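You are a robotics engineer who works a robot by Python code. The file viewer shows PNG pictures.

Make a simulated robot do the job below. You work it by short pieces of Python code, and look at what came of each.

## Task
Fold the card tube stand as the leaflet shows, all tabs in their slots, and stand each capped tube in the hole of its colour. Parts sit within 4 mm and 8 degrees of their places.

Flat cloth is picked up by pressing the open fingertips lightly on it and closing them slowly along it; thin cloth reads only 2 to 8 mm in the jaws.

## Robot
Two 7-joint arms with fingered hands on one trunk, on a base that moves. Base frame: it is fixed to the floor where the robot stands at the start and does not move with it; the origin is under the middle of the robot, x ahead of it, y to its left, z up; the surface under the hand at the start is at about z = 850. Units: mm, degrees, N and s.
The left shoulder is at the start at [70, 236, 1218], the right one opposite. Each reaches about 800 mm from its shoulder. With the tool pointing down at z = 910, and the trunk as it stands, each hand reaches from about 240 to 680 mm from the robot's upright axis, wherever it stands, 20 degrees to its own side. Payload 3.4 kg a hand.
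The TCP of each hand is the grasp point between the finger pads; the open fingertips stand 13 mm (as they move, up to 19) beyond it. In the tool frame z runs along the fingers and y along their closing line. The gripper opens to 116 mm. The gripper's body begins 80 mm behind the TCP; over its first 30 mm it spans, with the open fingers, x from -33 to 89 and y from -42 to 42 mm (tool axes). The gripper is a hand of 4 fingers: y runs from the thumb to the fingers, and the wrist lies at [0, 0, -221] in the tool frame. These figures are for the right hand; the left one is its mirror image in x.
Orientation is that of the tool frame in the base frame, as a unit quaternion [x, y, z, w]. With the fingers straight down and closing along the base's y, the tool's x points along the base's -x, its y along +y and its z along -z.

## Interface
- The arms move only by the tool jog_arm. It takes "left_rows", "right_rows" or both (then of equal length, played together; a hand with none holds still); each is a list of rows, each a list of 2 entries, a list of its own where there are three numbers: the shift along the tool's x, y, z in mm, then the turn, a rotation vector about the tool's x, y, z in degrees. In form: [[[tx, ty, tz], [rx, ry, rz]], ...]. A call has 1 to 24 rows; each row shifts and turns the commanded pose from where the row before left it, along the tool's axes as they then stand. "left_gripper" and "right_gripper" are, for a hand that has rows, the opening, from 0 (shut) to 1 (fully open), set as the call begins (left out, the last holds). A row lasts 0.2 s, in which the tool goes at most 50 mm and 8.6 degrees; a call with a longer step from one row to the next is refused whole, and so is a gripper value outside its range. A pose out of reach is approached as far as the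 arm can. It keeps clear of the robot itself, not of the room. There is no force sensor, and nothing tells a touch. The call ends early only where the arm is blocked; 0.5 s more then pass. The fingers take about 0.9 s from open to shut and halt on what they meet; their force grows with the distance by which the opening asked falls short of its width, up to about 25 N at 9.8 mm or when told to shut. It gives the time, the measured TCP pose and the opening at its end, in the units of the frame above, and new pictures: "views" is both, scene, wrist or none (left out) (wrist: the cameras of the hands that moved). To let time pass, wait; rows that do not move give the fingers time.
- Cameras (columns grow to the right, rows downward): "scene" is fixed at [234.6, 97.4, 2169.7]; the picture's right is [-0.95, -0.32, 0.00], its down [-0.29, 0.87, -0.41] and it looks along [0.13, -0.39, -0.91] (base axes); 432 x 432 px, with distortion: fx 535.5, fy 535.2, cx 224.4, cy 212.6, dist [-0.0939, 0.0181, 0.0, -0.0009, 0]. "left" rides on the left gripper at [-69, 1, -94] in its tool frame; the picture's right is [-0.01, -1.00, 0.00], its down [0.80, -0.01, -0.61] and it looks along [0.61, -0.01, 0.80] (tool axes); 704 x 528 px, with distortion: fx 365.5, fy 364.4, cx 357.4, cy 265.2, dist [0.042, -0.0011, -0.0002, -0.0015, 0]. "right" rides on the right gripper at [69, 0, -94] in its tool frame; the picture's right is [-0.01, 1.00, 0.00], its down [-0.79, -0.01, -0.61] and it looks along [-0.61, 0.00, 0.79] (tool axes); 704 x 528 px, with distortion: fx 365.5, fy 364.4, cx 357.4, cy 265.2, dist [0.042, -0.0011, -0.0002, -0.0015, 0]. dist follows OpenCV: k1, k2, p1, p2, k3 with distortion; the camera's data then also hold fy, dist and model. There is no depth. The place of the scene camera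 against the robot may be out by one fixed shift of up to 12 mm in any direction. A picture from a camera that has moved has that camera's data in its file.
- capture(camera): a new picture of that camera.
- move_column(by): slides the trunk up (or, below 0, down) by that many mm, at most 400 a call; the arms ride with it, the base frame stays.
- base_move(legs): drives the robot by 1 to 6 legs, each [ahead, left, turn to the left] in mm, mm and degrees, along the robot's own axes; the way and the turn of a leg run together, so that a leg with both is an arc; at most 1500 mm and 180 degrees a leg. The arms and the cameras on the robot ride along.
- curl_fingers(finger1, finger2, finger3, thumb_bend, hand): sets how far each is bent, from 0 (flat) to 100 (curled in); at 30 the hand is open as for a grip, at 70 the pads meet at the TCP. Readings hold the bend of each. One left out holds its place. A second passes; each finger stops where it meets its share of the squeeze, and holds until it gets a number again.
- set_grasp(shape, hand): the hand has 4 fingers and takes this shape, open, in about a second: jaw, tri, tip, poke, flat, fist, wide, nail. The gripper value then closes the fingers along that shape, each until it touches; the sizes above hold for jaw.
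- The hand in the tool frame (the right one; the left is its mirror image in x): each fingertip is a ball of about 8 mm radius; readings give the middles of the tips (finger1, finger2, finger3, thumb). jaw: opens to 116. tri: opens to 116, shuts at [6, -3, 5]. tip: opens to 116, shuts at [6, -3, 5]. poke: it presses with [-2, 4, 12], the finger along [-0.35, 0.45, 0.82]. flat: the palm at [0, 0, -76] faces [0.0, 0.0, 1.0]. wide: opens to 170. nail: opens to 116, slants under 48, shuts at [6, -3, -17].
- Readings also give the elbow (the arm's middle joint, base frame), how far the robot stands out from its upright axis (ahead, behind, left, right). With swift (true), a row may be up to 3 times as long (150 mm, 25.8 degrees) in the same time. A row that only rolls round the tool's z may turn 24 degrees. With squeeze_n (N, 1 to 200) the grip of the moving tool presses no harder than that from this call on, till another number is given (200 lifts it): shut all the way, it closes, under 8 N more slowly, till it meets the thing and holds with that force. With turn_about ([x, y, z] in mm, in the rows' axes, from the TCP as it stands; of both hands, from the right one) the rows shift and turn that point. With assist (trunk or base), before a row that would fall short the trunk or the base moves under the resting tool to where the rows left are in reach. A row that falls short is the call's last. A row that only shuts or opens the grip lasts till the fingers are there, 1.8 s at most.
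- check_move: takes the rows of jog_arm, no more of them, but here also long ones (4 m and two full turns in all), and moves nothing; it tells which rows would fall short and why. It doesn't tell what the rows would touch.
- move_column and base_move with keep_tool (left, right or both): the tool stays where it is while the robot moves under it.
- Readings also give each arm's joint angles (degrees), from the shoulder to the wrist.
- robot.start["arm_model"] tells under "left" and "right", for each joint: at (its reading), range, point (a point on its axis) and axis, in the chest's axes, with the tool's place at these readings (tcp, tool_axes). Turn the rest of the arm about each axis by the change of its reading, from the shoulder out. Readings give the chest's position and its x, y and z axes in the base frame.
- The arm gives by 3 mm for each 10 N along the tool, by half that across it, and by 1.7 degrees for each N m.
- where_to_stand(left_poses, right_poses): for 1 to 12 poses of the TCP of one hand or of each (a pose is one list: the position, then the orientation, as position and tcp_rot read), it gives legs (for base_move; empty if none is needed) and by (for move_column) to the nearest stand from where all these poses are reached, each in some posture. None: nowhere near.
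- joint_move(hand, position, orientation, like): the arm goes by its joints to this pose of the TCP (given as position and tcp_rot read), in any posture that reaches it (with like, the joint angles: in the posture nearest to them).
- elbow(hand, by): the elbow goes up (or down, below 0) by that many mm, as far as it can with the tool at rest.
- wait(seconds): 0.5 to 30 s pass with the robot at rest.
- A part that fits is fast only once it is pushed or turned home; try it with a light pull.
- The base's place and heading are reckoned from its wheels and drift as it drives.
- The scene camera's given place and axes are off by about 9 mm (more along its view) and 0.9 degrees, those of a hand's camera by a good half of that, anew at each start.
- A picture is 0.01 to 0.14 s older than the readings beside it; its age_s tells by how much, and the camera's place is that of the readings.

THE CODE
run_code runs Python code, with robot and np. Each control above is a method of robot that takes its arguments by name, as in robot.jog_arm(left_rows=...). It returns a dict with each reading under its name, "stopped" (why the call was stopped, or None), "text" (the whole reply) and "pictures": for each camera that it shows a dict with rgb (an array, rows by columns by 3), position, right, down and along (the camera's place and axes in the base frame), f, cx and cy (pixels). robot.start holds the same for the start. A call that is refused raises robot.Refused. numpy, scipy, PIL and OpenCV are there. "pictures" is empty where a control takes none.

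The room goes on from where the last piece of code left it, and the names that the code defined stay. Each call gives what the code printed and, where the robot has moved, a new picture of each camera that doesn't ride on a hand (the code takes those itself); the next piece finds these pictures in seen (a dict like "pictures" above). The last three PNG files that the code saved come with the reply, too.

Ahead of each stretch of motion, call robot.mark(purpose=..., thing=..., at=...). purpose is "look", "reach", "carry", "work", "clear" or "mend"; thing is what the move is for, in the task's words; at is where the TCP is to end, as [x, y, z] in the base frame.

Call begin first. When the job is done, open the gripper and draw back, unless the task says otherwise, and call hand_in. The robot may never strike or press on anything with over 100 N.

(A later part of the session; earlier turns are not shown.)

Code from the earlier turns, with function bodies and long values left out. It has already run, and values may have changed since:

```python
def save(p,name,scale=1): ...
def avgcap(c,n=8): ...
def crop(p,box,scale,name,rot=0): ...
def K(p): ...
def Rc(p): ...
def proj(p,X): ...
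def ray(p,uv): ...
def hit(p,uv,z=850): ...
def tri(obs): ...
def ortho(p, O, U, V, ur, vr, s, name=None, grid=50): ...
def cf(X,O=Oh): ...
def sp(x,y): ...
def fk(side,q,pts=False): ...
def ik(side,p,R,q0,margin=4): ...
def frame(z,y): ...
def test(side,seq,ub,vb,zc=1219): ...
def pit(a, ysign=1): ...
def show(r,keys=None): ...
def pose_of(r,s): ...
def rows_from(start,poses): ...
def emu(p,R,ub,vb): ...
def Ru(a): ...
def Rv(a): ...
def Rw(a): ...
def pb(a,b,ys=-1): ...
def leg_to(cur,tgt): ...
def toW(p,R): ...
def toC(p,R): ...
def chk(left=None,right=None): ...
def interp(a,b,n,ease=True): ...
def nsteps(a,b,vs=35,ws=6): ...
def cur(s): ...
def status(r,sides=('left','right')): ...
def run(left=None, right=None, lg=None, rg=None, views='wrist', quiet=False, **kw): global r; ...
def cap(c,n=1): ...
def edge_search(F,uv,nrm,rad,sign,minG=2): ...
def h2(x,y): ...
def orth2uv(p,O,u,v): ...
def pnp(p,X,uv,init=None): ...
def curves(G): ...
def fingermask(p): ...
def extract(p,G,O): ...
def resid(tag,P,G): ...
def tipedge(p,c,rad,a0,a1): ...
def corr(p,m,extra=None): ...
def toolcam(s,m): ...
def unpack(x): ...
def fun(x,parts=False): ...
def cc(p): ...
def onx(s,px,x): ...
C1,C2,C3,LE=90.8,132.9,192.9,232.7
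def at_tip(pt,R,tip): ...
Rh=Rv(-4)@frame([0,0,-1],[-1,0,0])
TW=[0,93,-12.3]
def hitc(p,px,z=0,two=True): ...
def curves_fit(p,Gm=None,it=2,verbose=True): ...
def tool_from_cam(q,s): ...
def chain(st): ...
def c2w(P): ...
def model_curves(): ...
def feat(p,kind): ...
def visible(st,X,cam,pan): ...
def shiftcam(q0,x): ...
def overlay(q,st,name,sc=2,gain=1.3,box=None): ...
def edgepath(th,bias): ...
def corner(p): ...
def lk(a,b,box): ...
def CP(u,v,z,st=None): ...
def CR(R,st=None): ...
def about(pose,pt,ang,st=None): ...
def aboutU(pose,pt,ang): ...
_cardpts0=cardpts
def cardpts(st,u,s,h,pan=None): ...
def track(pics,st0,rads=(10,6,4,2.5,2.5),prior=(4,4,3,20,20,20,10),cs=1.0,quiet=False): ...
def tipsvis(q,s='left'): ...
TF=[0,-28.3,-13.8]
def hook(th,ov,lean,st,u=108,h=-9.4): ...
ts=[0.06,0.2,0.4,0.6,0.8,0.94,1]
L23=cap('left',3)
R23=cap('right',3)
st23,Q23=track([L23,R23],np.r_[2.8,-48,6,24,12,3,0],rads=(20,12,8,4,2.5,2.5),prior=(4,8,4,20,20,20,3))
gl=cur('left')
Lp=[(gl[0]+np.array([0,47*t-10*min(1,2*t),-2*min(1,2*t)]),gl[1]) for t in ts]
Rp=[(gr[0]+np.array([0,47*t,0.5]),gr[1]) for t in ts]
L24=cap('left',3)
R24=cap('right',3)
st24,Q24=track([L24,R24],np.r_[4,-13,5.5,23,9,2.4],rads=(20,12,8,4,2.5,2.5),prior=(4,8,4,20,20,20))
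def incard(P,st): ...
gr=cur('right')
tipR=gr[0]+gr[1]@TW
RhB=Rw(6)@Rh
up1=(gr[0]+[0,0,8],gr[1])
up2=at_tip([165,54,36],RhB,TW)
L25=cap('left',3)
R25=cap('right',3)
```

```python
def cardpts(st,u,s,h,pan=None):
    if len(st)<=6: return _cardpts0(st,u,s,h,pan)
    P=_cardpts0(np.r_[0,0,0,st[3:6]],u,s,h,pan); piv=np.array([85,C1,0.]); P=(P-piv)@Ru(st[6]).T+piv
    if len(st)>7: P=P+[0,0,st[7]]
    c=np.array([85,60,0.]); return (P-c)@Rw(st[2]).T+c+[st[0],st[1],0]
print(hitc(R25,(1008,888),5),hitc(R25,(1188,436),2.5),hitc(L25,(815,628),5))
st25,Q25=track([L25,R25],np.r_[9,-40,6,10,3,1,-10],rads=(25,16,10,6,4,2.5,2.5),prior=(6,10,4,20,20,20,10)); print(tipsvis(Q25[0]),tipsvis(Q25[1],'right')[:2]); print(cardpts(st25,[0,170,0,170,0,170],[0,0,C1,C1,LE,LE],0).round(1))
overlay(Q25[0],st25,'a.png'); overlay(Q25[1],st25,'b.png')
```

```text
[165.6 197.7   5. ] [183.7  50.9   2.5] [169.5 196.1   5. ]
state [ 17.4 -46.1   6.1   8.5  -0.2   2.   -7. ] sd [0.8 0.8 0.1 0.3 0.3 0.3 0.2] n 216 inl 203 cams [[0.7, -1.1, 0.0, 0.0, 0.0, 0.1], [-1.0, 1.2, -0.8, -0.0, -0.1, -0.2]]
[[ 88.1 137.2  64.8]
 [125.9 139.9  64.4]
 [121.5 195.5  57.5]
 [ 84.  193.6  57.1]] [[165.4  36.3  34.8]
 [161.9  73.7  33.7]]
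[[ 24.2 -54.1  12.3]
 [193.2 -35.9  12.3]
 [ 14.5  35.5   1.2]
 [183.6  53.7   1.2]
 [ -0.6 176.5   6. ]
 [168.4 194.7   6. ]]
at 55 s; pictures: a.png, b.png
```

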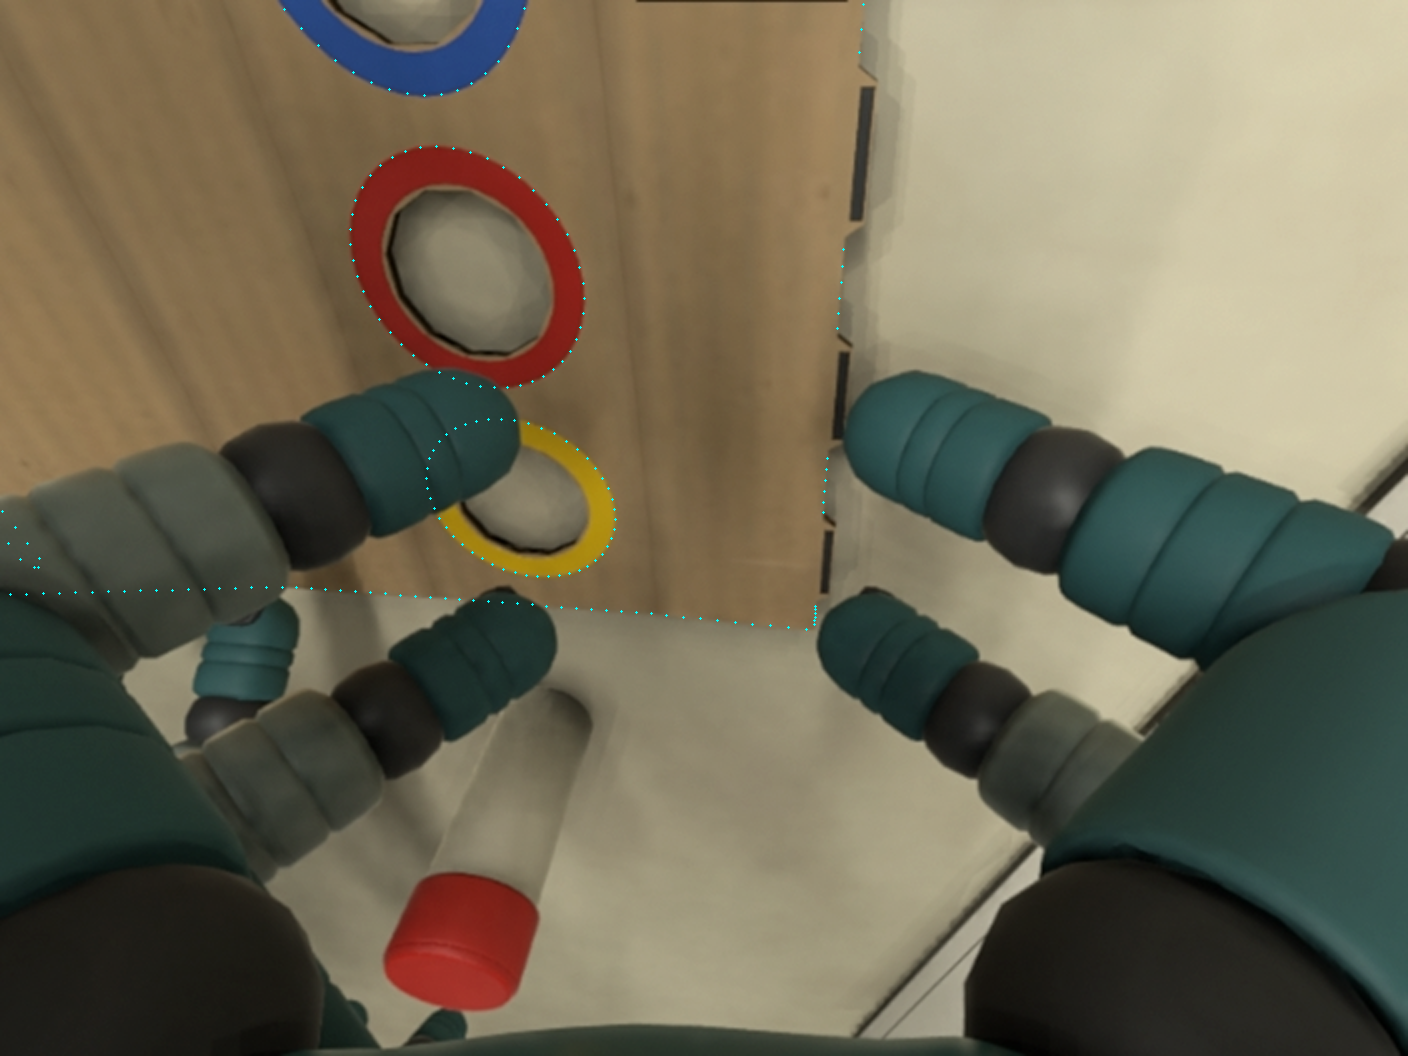

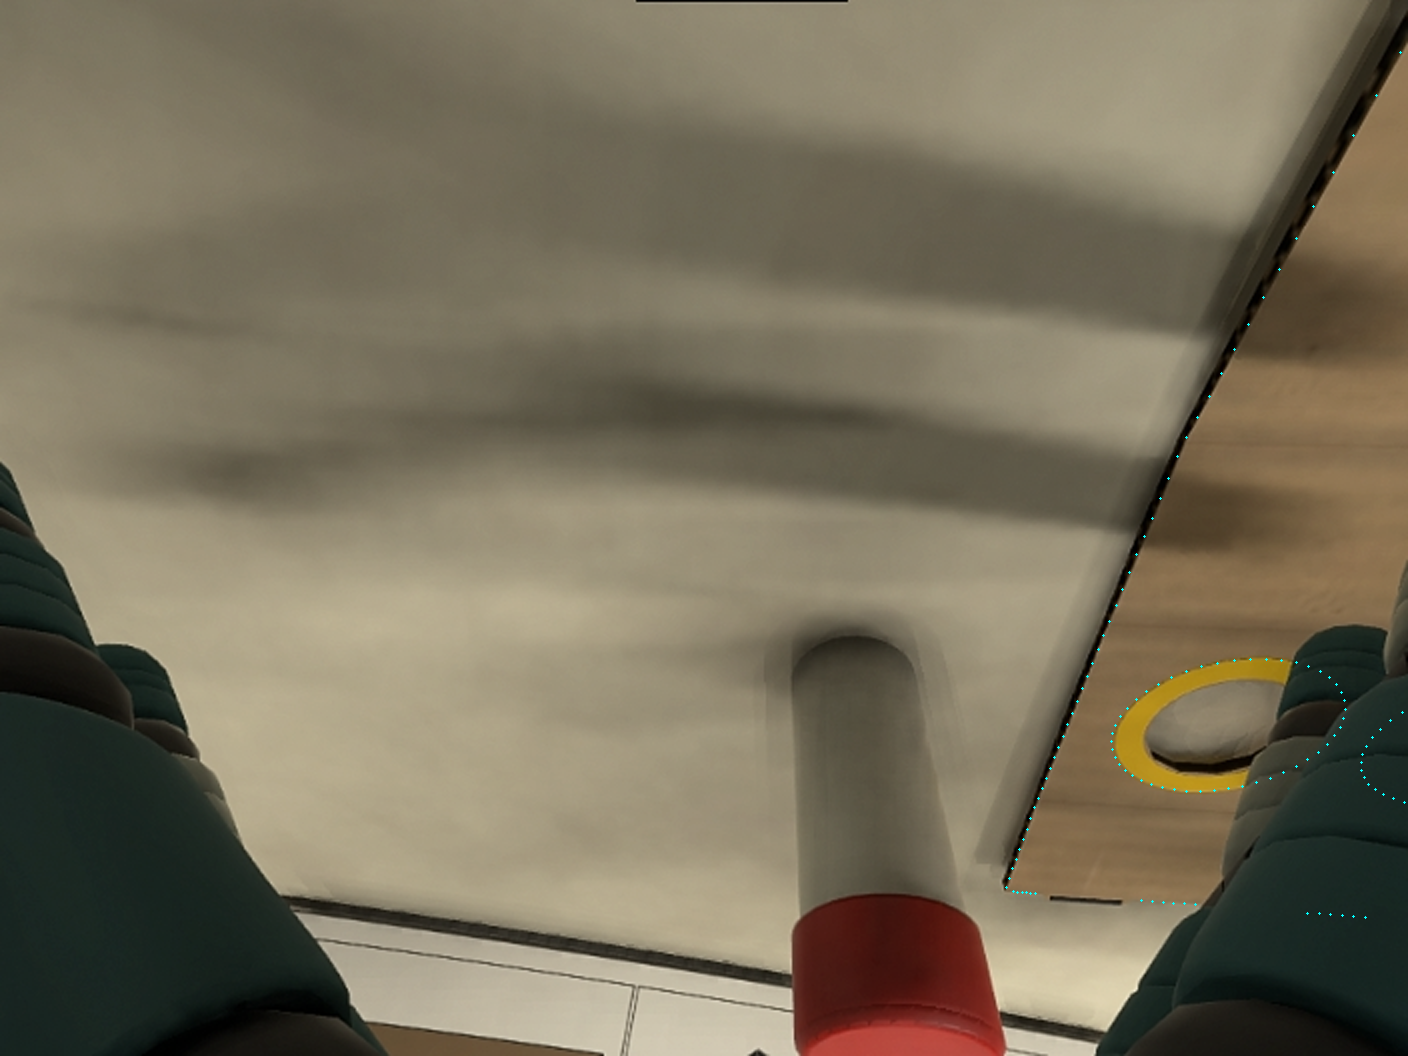

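```python
ST=np.r_[st25[:3],0,0,0]
offR=np.array([1.35,-1.0,0]); RhB=Rw(ST[2])@Rh
tR=CP(158.5,60.6,0)+offR
Rp=[at_tip(tR+[-2,14,35],RhB,TW),at_tip(tR+[0,2,30],RhB,TW),at_tip(tR+[0,0,22],RhB,TW),at_tip(tR+[0,0,15],RhB,TW),at_tip(tR+[0,0,9],RhB,TW),at_tip(tR+[0,0,4.5],RhB,TW),at_tip(tR+[0,0,2],RhB,TW)]
Rp=[at_tip(np.array([165,54,36])*.7+.3*(tR+[0,0,36]),RhB,TW)]+Rp
off=np.array([0.3,0.3,0.8])
Rl=Rw(ST[2])@pit(-24,-1)
w1=at_tip(CP(106,LE+17,34)+off,Rl,TF); w2=at_tip(CP(106,LE+15,12)+off,Rl,TF)
Lp=interp(cur('left'),w1,5)+interp(w1,w2,3)
c=chk(Lp,Rp); assert 'every row' in c['text']
robot.mark(purpose='mend',thing='card tube stand (press the base, fingertips behind the tab edge)',at=toW(*Rp[-1])[0].round().tolist())
r=run(Lp,Rp)
L26=cap('left',3); R26=cap('right',3)
st26,Q26=track([L26,R26],np.r_[st25[:3],8.5,0,1],rads=(16,10,6,4,2.5,2.5),prior=(6,6,4,20,20,20)); print(incard(tipsvis(Q26[0]),st26),incard(tipsvis(Q26[1],'right')[:2],st26)); print(cardpts(st26,[85,127],LE,0).round(1))
overlay(Q26[0],st26,'a.png'); overlay(Q26[1],st26,'b.png')
```

```text
left hand would fall short: row 8 (row 8: the arm is stretched; short by 7.0 mm and 0.0 degrees; the last pose is in reach with the trunk moved by -50.0 mm; with assist the robot looks for a place from which the rows are in reach)
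left fingertips at the last pose, as now bent (base frame): [[377.0, -534.0, 885.0], [366.0, -570.0, 885.0], [415.0, -586.0, 862.0], [426.0, -550.0, 862.0]]
right fingertips at the last pose, as now bent (base frame): [[207.0, -556.0, 853.0], [243.0, -567.0, 852.0], [189.0, -747.0, 865.0], [153.0, -737.0, 866.0]]
Traceback (most recent call last):
  File "code49", line 11, in <module>
    c=chk(Lp,Rp); assert 'every row' in c['text']
                         ^^^^^^^^^^^^^^^^^^^^^^^^
AssertionError
at 55 s; pictures: scene
```

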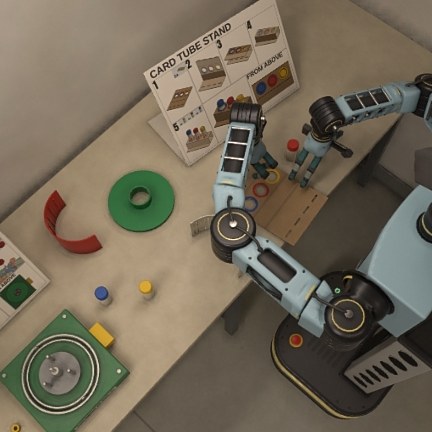

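```python
Rl=Rw(ST[2])@pit(-20.5,-1)
w1=at_tip(CP(105,LE+14,34)+off,Rl,TF); w2=at_tip(CP(105,LE+12.5,12)+off,Rl,TF)
Lp=interp(cur('left'),w1,5)+interp(w1,w2,3)
c=chk(Lp,Rp); assert 'every row' in c['text']
robot.mark(purpose='mend',thing='card tube stand (press the base, fingertips behind the tab edge)',at=toW(*Rp[-1])[0].round().tolist())
r=run(Lp,Rp)
L26=cap('left',3); R26=cap('right',3)
st26,Q26=track([L26,R26],np.r_[st25[:3],8.5,0,1],rads=(16,10,6,4,2.5,2.5),prior=(6,6,4,20,20,20)); print(incard(tipsvis(Q26[0]),st26),incard(tipsvis(Q26[1],'right')[:2],st26)); print(cardpts(st26,[85,127],LE,0).round(1))
overlay(Q26[0],st26,'a.png'); overlay(Q26[1],st26,'b.png')
```

```text
every row is in reach
left fingertips at the last pose, as now bent (base frame): [[374.0, -532.0, 882.0], [362.0, -568.0, 882.0], [413.0, -584.0, 862.0], [423.0, -549.0, 862.0]]
right fingertips at the last pose, as now bent (base frame): [[207.0, -556.0, 853.0], [243.0, -567.0, 852.0], [189.0, -747.0, 865.0], [153.0, -737.0, 866.0]]
left pos [104.2 167.4  11. ] err [-1.8 -1.9  1.2] [ 0.07  0.06 -0.05] open 46.5 bend [58.0, 58.0, 58.0, 48.0] q [81, -6, -92, 37, -79, 95, 48]
   tips tool [[-18.7, 28.4, -14.3], [19.2, 28.4, -14.0], [19.5, -28.8, -13.9], [-18.7, -28.6, -13.4]]
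   tips card [[88.0, 143.9, 34.3], [125.7, 147.8, 34.0], [120.3, 201.1, 14.0], [82.3, 196.7, 13.6]]
right pos [267.9  30.5  -0.6] err [-1.9 -0.9  3.2] [-0.21  1.78  0.15] open 169.6 bend [0.0, 0.0, 0.0, 0.0] q [47, 51, -63, 127, -117, 101, 152]
   tips tool [[18.5, 94.9, -15.4], [-18.7, 94.9, -14.4], [-19.6, -93.6, -13.0], [18.5, -94.8, -13.6]]
   tips card [[175.1, 1.6, 11.1], [171.0, 38.6, 10.1], [358.2, 60.2, 16.0], [363.6, 22.4, 16.6]]
t 58.2 stopped None chest z 1157.2
state [ 14.5 -44.8   5.8   8.1   0.1   1.6] sd [0.8 0.9 0.1 0.2 0.2 0.2] n 144 inl 143 cams [[-0.1, 0.1, -0.0, 0.0, -0.1, -0.1], [0.1, -0.2, -0.3, 0.1, 0.0, 0.1]]
[[ 86.8 190.4  33.4]
 [124.7 190.4  33.1]
 [124.9 244.   13.1]
 [ 86.7 243.5  12.7]] [[159.3  39.8  10.9]
 [159.1  76.9  10. ]]
[[ 82.1 185.4  22.5]
 [123.9 189.7  22.5]]
at 58 s; pictures: scene, a.png, b.png
```

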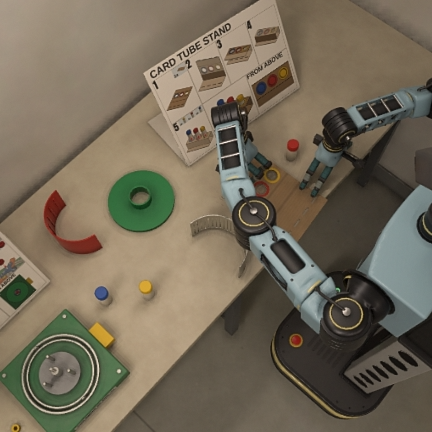

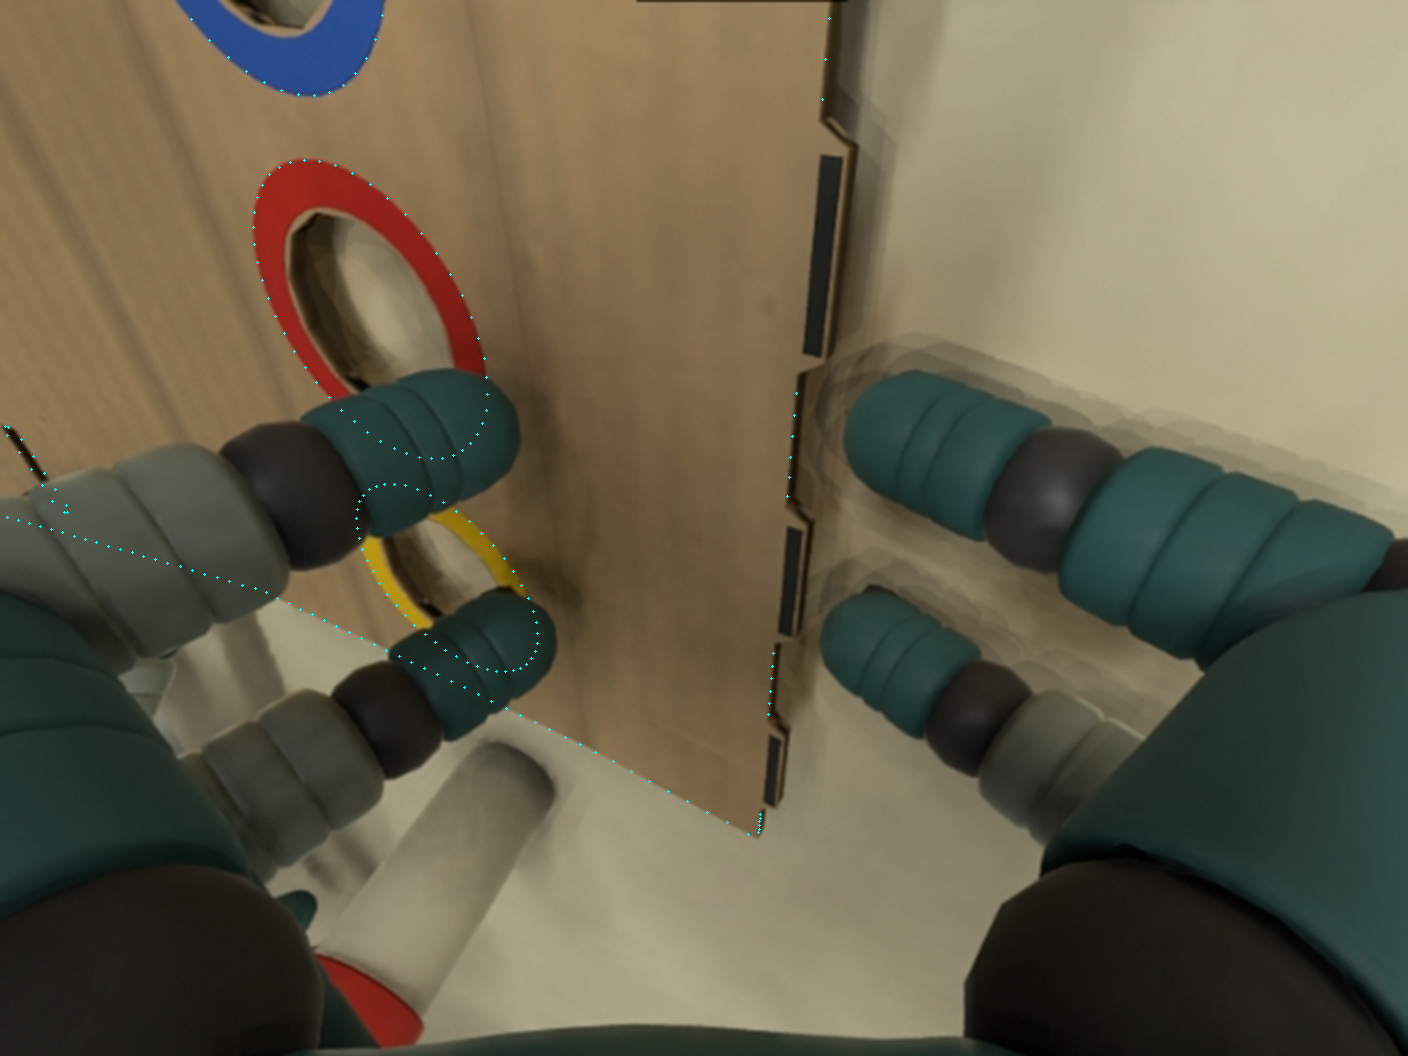

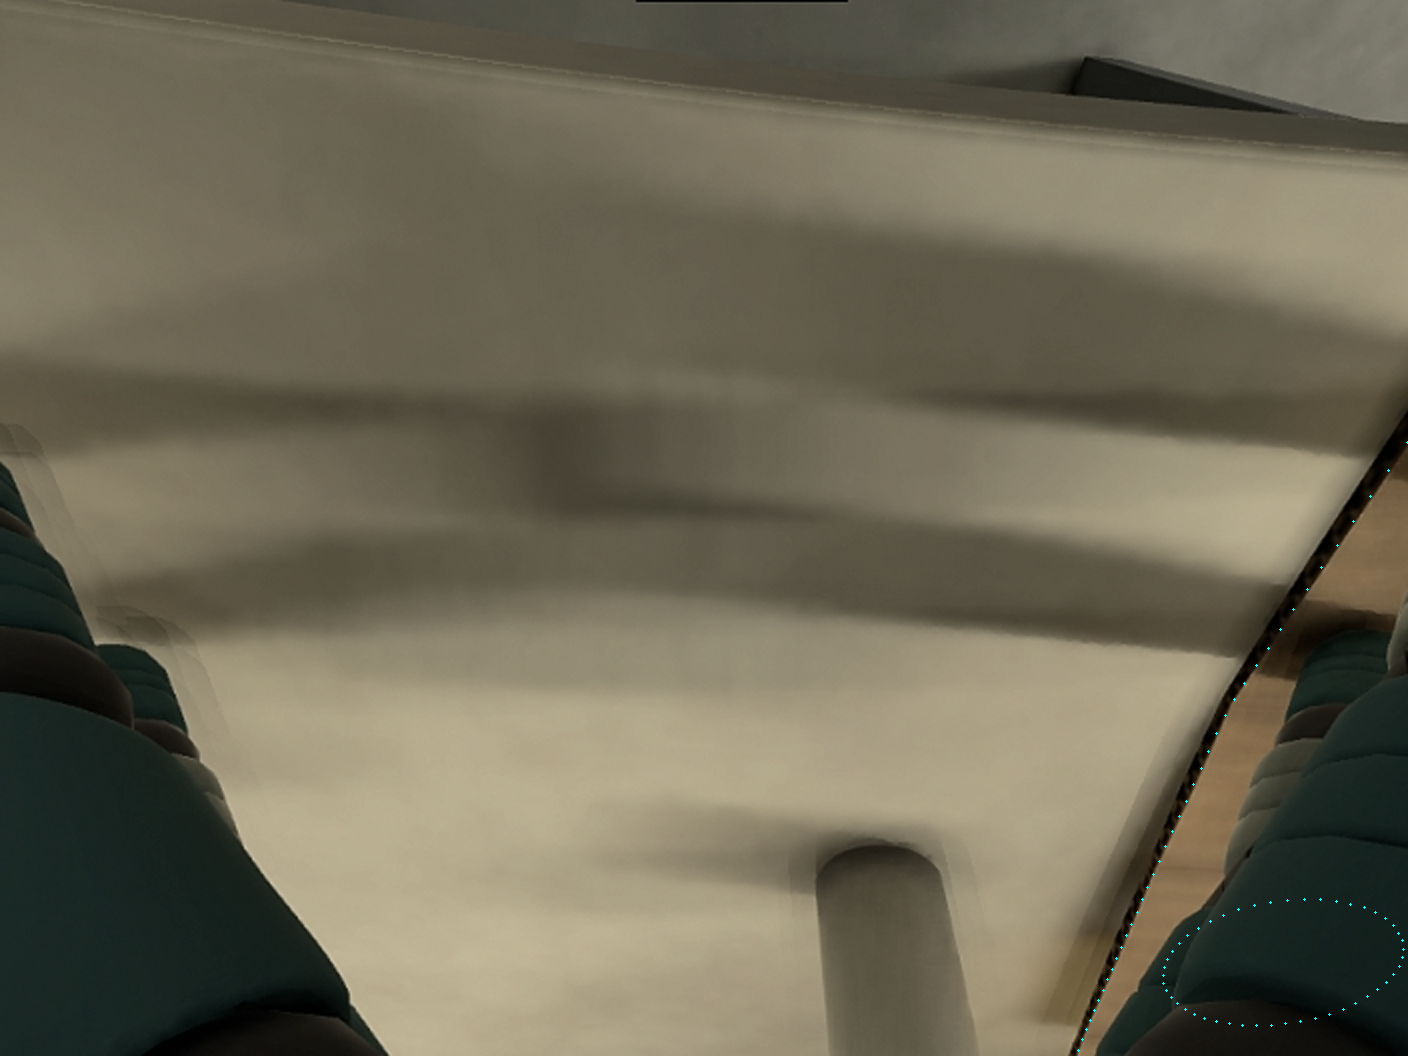

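```python
ST=st26.copy()
c0=cur('left'); off=(c0[0]+c0[1]@TF)-tipsvis(Q26[0])[2:].mean(0); print(off); off=np.array([1.2,0.8,0.2])
def wipe(th,ov,pitch,u,h=-9.3,tip=None,st=None):
    st=ST if st is None else st
    return at_tip(cardpts(np.r_[st[:3],th],u,LE-ov,h,3)+off,Rw(st[2])@pit(pitch,-1),TF if tip is None else tip)
Lp=[at_tip(CP(106,LE+4,10.3)+off,Rl,TF),at_tip(CP(106,LE-5,10.2)+off,Rl,TF)]
for a in [((12.5,2.5,1),9,-20,106,-12),((17,5.5,1.5),10,-18,106,-11),((23,9,2.3),11,-15,106,-10),((31,9.3,2.3),12,-11,107),((40,9.3,2.3),12.5,-7,109),((50,9.3,2.3),13,-3,111),((60,9.3,2.3),13.5,0,113),((70,9.3,2.3),14,0,115),((80,9.3,2.3),14.5,0,117),((88,9.3,2.3),15,0,119),((94,9.5,2.3),15,0,120),((96,10,2.3),15,0,120)]:
    Lp.append(wipe(*a))
c=chk(Lp); assert 'every row' in c['text']
robot.mark(purpose='work',thing='card tube stand (first fold, back wall upright)',at=toW(*Lp[-1])[0].round().tolist())
r=run(Lp); status(r,['right'])
L27=cap('left',3); R27=cap('right',3)
save(L27,'a.png',2); save(R27,'b.png',2)
```

```text
[ 1.16927346  0.34607579 -0.1       ]
every row is in reach
left fingertips at the last pose, as now bent (base frame): [[202.0, -492.0, 976.0], [190.0, -528.0, 976.0], [244.0, -545.0, 977.0], [255.0, -510.0, 977.0]]
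left pos [136.3  -0.  113.9] err [-1.  -2.3  0.2] [ 0.2  -0.12  0.13] open 46.5 bend [58.0, 58.0, 58.0, 48.0] q [95, 12, -89, 110, -85, 90, 103]
   tips tool [[-18.7, 28.4, -14.3], [19.2, 28.4, -14.0], [19.0, -27.9, -13.8], [-18.7, -28.6, -13.4]]
   tips card [[120.6, -30.3, 128.1], [158.3, -26.3, 127.9], [152.3, 29.6, 127.8], [114.7, 26.4, 127.3]]
t 62.1 stopped None chest z 1157.2
right pos [267.4  30.4  -0.4] err [-2.4 -1.   3.4] [-0.3   1.64  0.14] open 169.6 bend [0.0, 0.0, 0.0, 0.0] q [47, 51, -63, 127, -116, 101, 151]
   tips tool [[19.2, 94.7, -14.1], [-18.7, 94.9, -14.4], [-19.6, -93.6, -13.0], [18.5, -94.8, -13.6]]
   tips card [[174.9, 0.9, 9.9], [170.5, 38.5, 10.1], [357.7, 60.1, 16.4], [363.0, 22.3, 17.1]]
t 62.1 stopped None chest z 1157.2
at 62 s; pictures: scene, a.png, b.png
```

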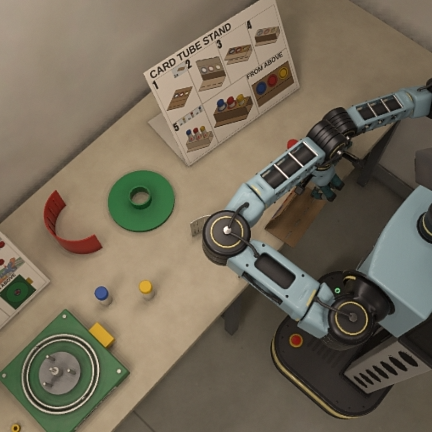

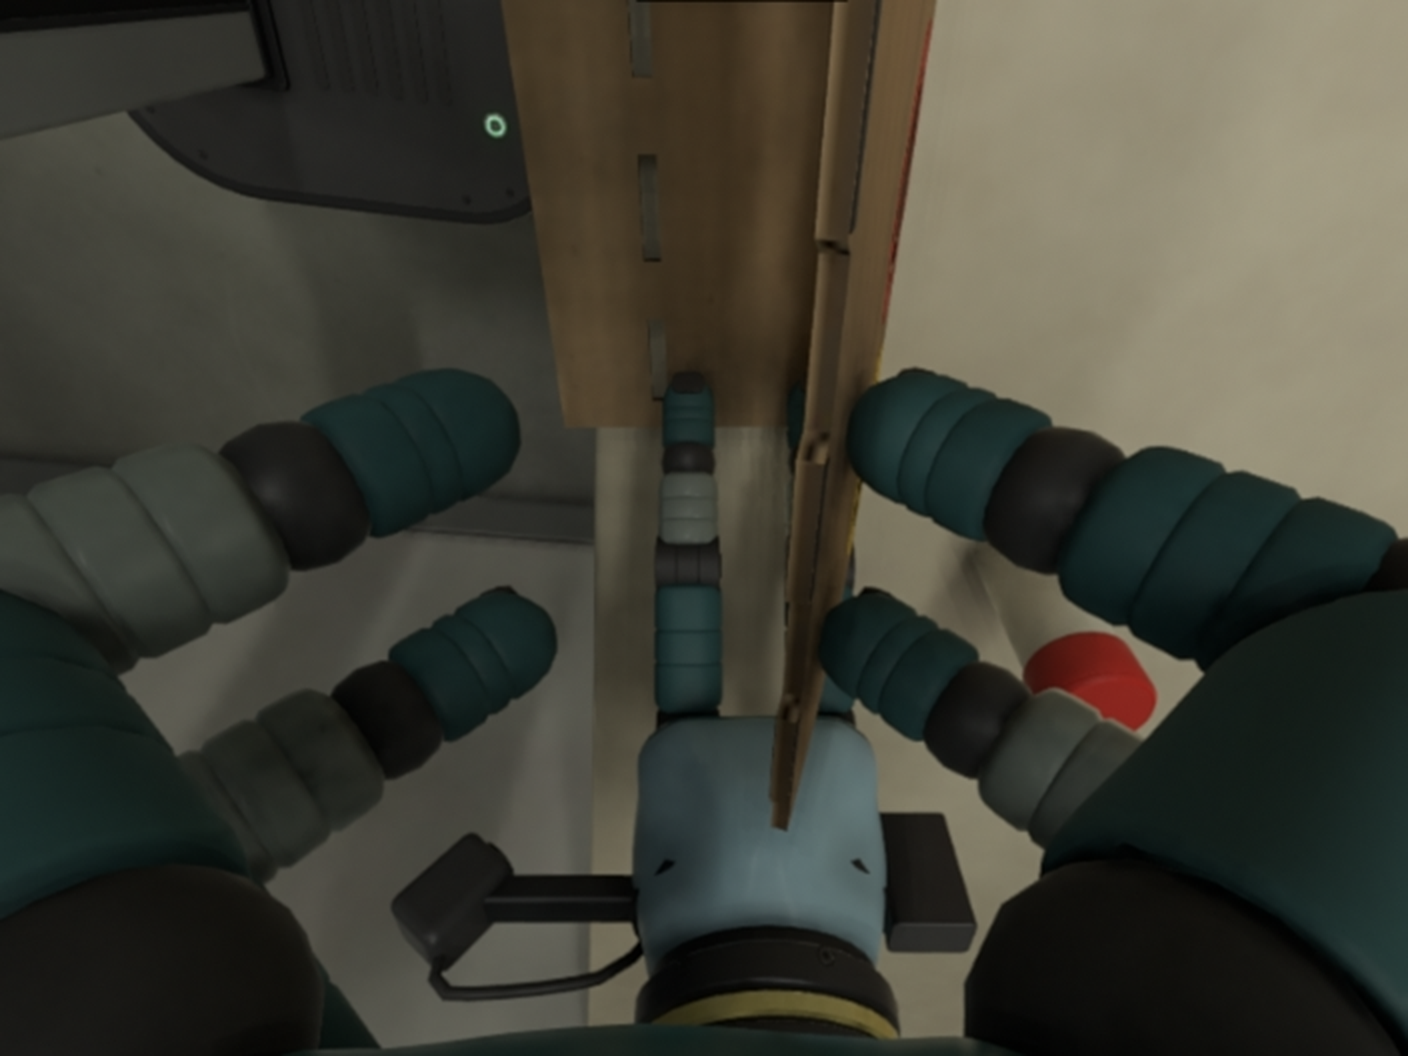

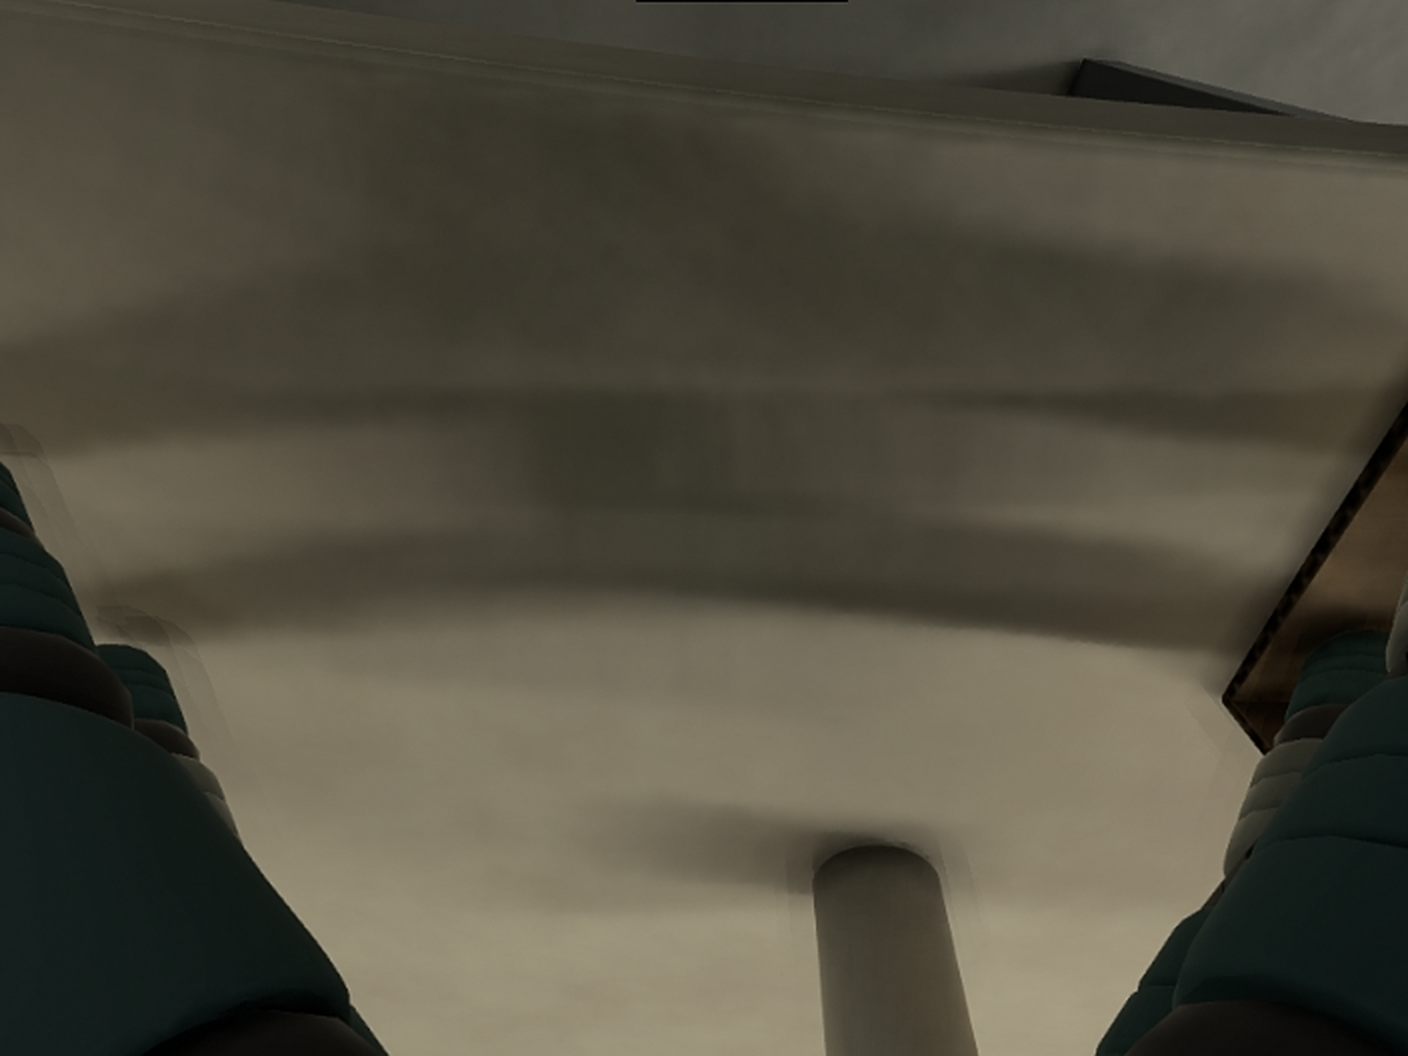

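```python
st27,Q27=track([L27,R27],np.r_[st26[:3],96,10,2.3],rads=(10,6,4,2.5,2.5),prior=(3,3,2,6,6,2)); print(incard(tipsvis(Q27[0]),st27),incard(tipsvis(Q27[1],'right')[:2],st27))
overlay(Q27[0],st27,'a.png'); overlay(Q27[1],st27,'b.png',sc=5,gain=2.2,box=(560,180,704,440))
ST=st27.copy()
Lp=[wipe(*a) for a in [((100,13,3),15,0,120),((102,20,3.5),16,0,119),((102,30,3.5),17.5,0,118),((102,41,3.5),19,0,116),((101,52,3),20.5,0,114),((100,63,3),22,0,112),((99,73,3),23,0,110),((98,80,3),23.5,0,110)]]
for p,R in Lp: print(incard(p+R@TF,ST))
c=chk(Lp)
Rs=Rw(ST[2])@pit(5,-1)
c=chk(Lp+[(CP(110,45,85),Rs),(CP(110,52,58),Rs),(CP(110,60,20),Rs)])
```

```text
state [ 14.6 -45.    6.1  95.9  10.4   2.3] sd [0.8 0.9 0.2 3.3 4.7 2. ] n 59 inl 57 cams [[-0.3, 0.1, -0.9, 0.0, 0.1, -0.1], [0.3, -0.1, -0.4, 0.1, -0.0, 0.1]]
[[101.3  13.7 127.1]
 [139.2  13.5 126.9]
 [139.3  69.8 126.9]
 [101.6  70.7 126.5]] [[159.1  38.8   9.7]
 [158.8  76.7  10.1]]
[121.3  58.2 124.5]
[120.3  44.7 118.3]
[119.3  33.2 109.5]
[117.3  22.6  98. ]
[115.3  16.1  86.4]
[113.3  11.8  73.8]
[111.3   9.5  62.1]
[111.3   9.2  54.2]
every row is in reach
left fingertips at the last pose, as now bent (base frame): [[145.0, -464.0, 903.0], [133.0, -501.0, 903.0], [187.0, -517.0, 903.0], [198.0, -482.0, 903.0]]
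every row is in reach
left fingertips at the last pose, as now bent (base frame): [[220.0, -486.0, 880.0], [208.0, -523.0, 880.0], [262.0, -539.0, 885.0], [273.0, -504.0, 885.0]]
at 62 s; pictures: scene, a.png, b.png
```

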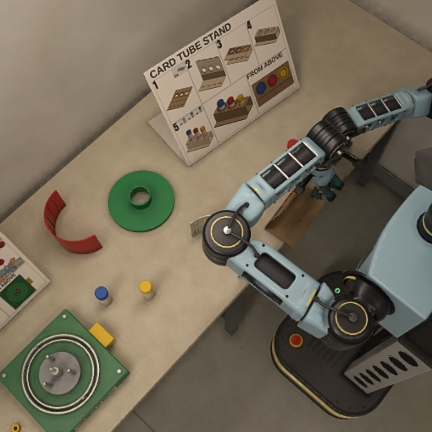

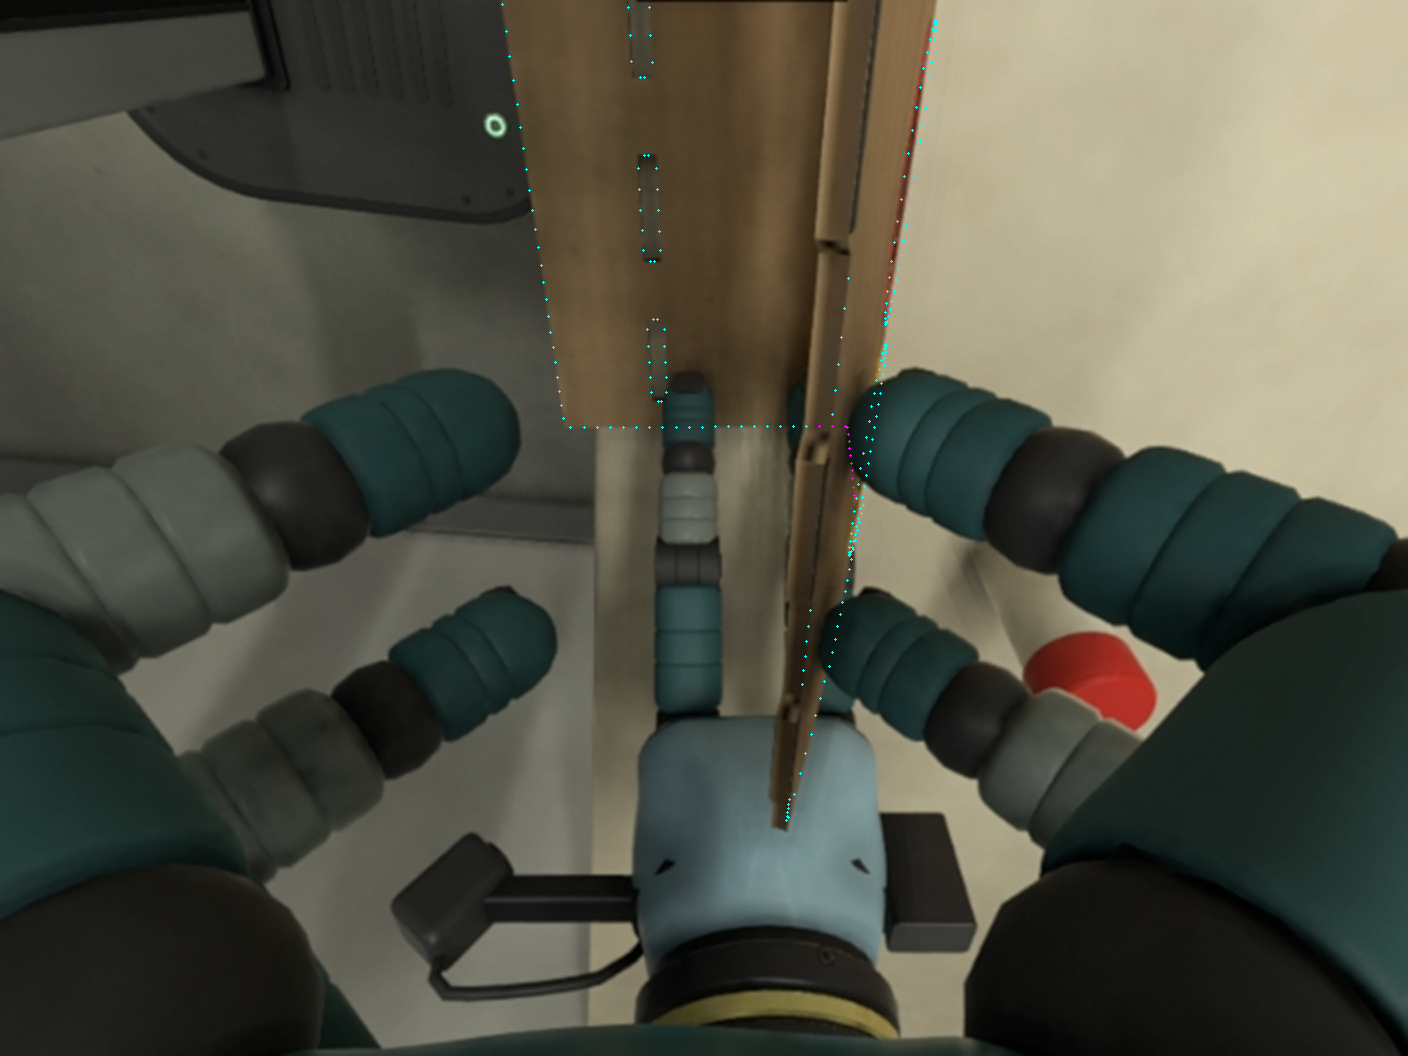

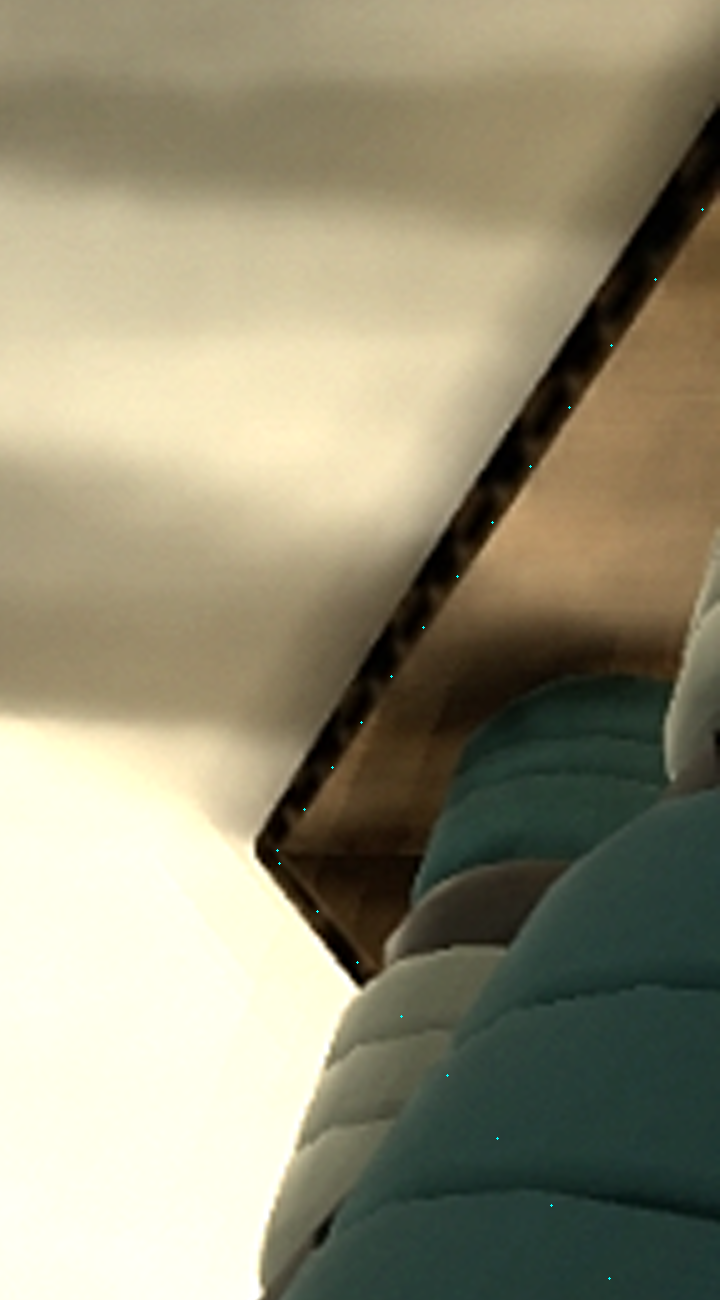

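```python
robot.mark(purpose='work',thing='card tube stand (second fold, top panel)',at=toW(*Lp[-1])[0].round().tolist())
r=run(Lp); status(r,['right'])
L28=cap('left',3); R28=cap('right',3)
st28,Q28=track([L28,R28],np.r_[st27[:3],100,78,3],rads=(20,14,10,6,4,2.5,2.5),prior=(4,4,3,10,10,6)); print(incard(tipsvis(Q28[0]),st28),incard(tipsvis(Q28[1],'right')[:2],st28))
overlay(Q28[0],st28,'a.png'); overlay(Q28[1],st28,'b.png',sc=2,gain=2.0)
```

```text
left pos [132.  -63.9  40.7] err [-2.3 -3.   0.3] [ 0.3  -0.17 -0.19] open 46.2 bend [58.0, 58.0, 58.0, 48.0] q [89, 10, -98, 120, -95, 83, 116]
   tips tool [[-18.7, 28.4, -14.3], [19.2, 28.4, -14.0], [18.9, -28.5, -13.4], [-18.8, -28.3, -14.0]]
   tips card [[116.3, -94.2, 54.8], [154.0, -90.2, 54.6], [147.8, -33.7, 54.3], [110.3, -37.8, 54.8]]
t 64.3 stopped None chest z 1159.5
right pos [267.4  29.5  -1.3] err [-2.4 -1.8  2.5] [-0.24  1.89  0.14] open 169.2 bend [0.0, 0.0, 0.0, 0.0] q [47, 51, -62, 127, -116, 101, 151]
   tips tool [[18.9, 93.9, -12.9], [-18.7, 94.9, -14.4], [-19.6, -93.6, -13.0], [18.5, -94.8, -13.6]]
   tips card [[175.8, 0.4, 8.2], [170.6, 37.7, 9.6], [357.8, 59.2, 15.1], [363.1, 21.5, 15.8]]
t 64.3 stopped None chest z 1159.5
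state [ 13.6 -45.4   7.  103.6  75.6   2.1] sd [0.9 1.6 0.2 2.6 2.7 0.5] n 68 inl 61 cams [[0.2, 0.3, -0.5, -0.0, 0.1, -0.0], [-0.1, -0.3, -0.2, 0.0, -0.0, 0.0]]
[[ 89.2 -47.8  54.2]
 [127.1 -48.5  53.9]
 [127.9   8.3  53.6]
 [ 90.2   8.9  54.2]] [[159.4  38.1   9. ]
 [158.7  75.8  10.6]]
at 64 s; pictures: scene, a.png, b.png
```

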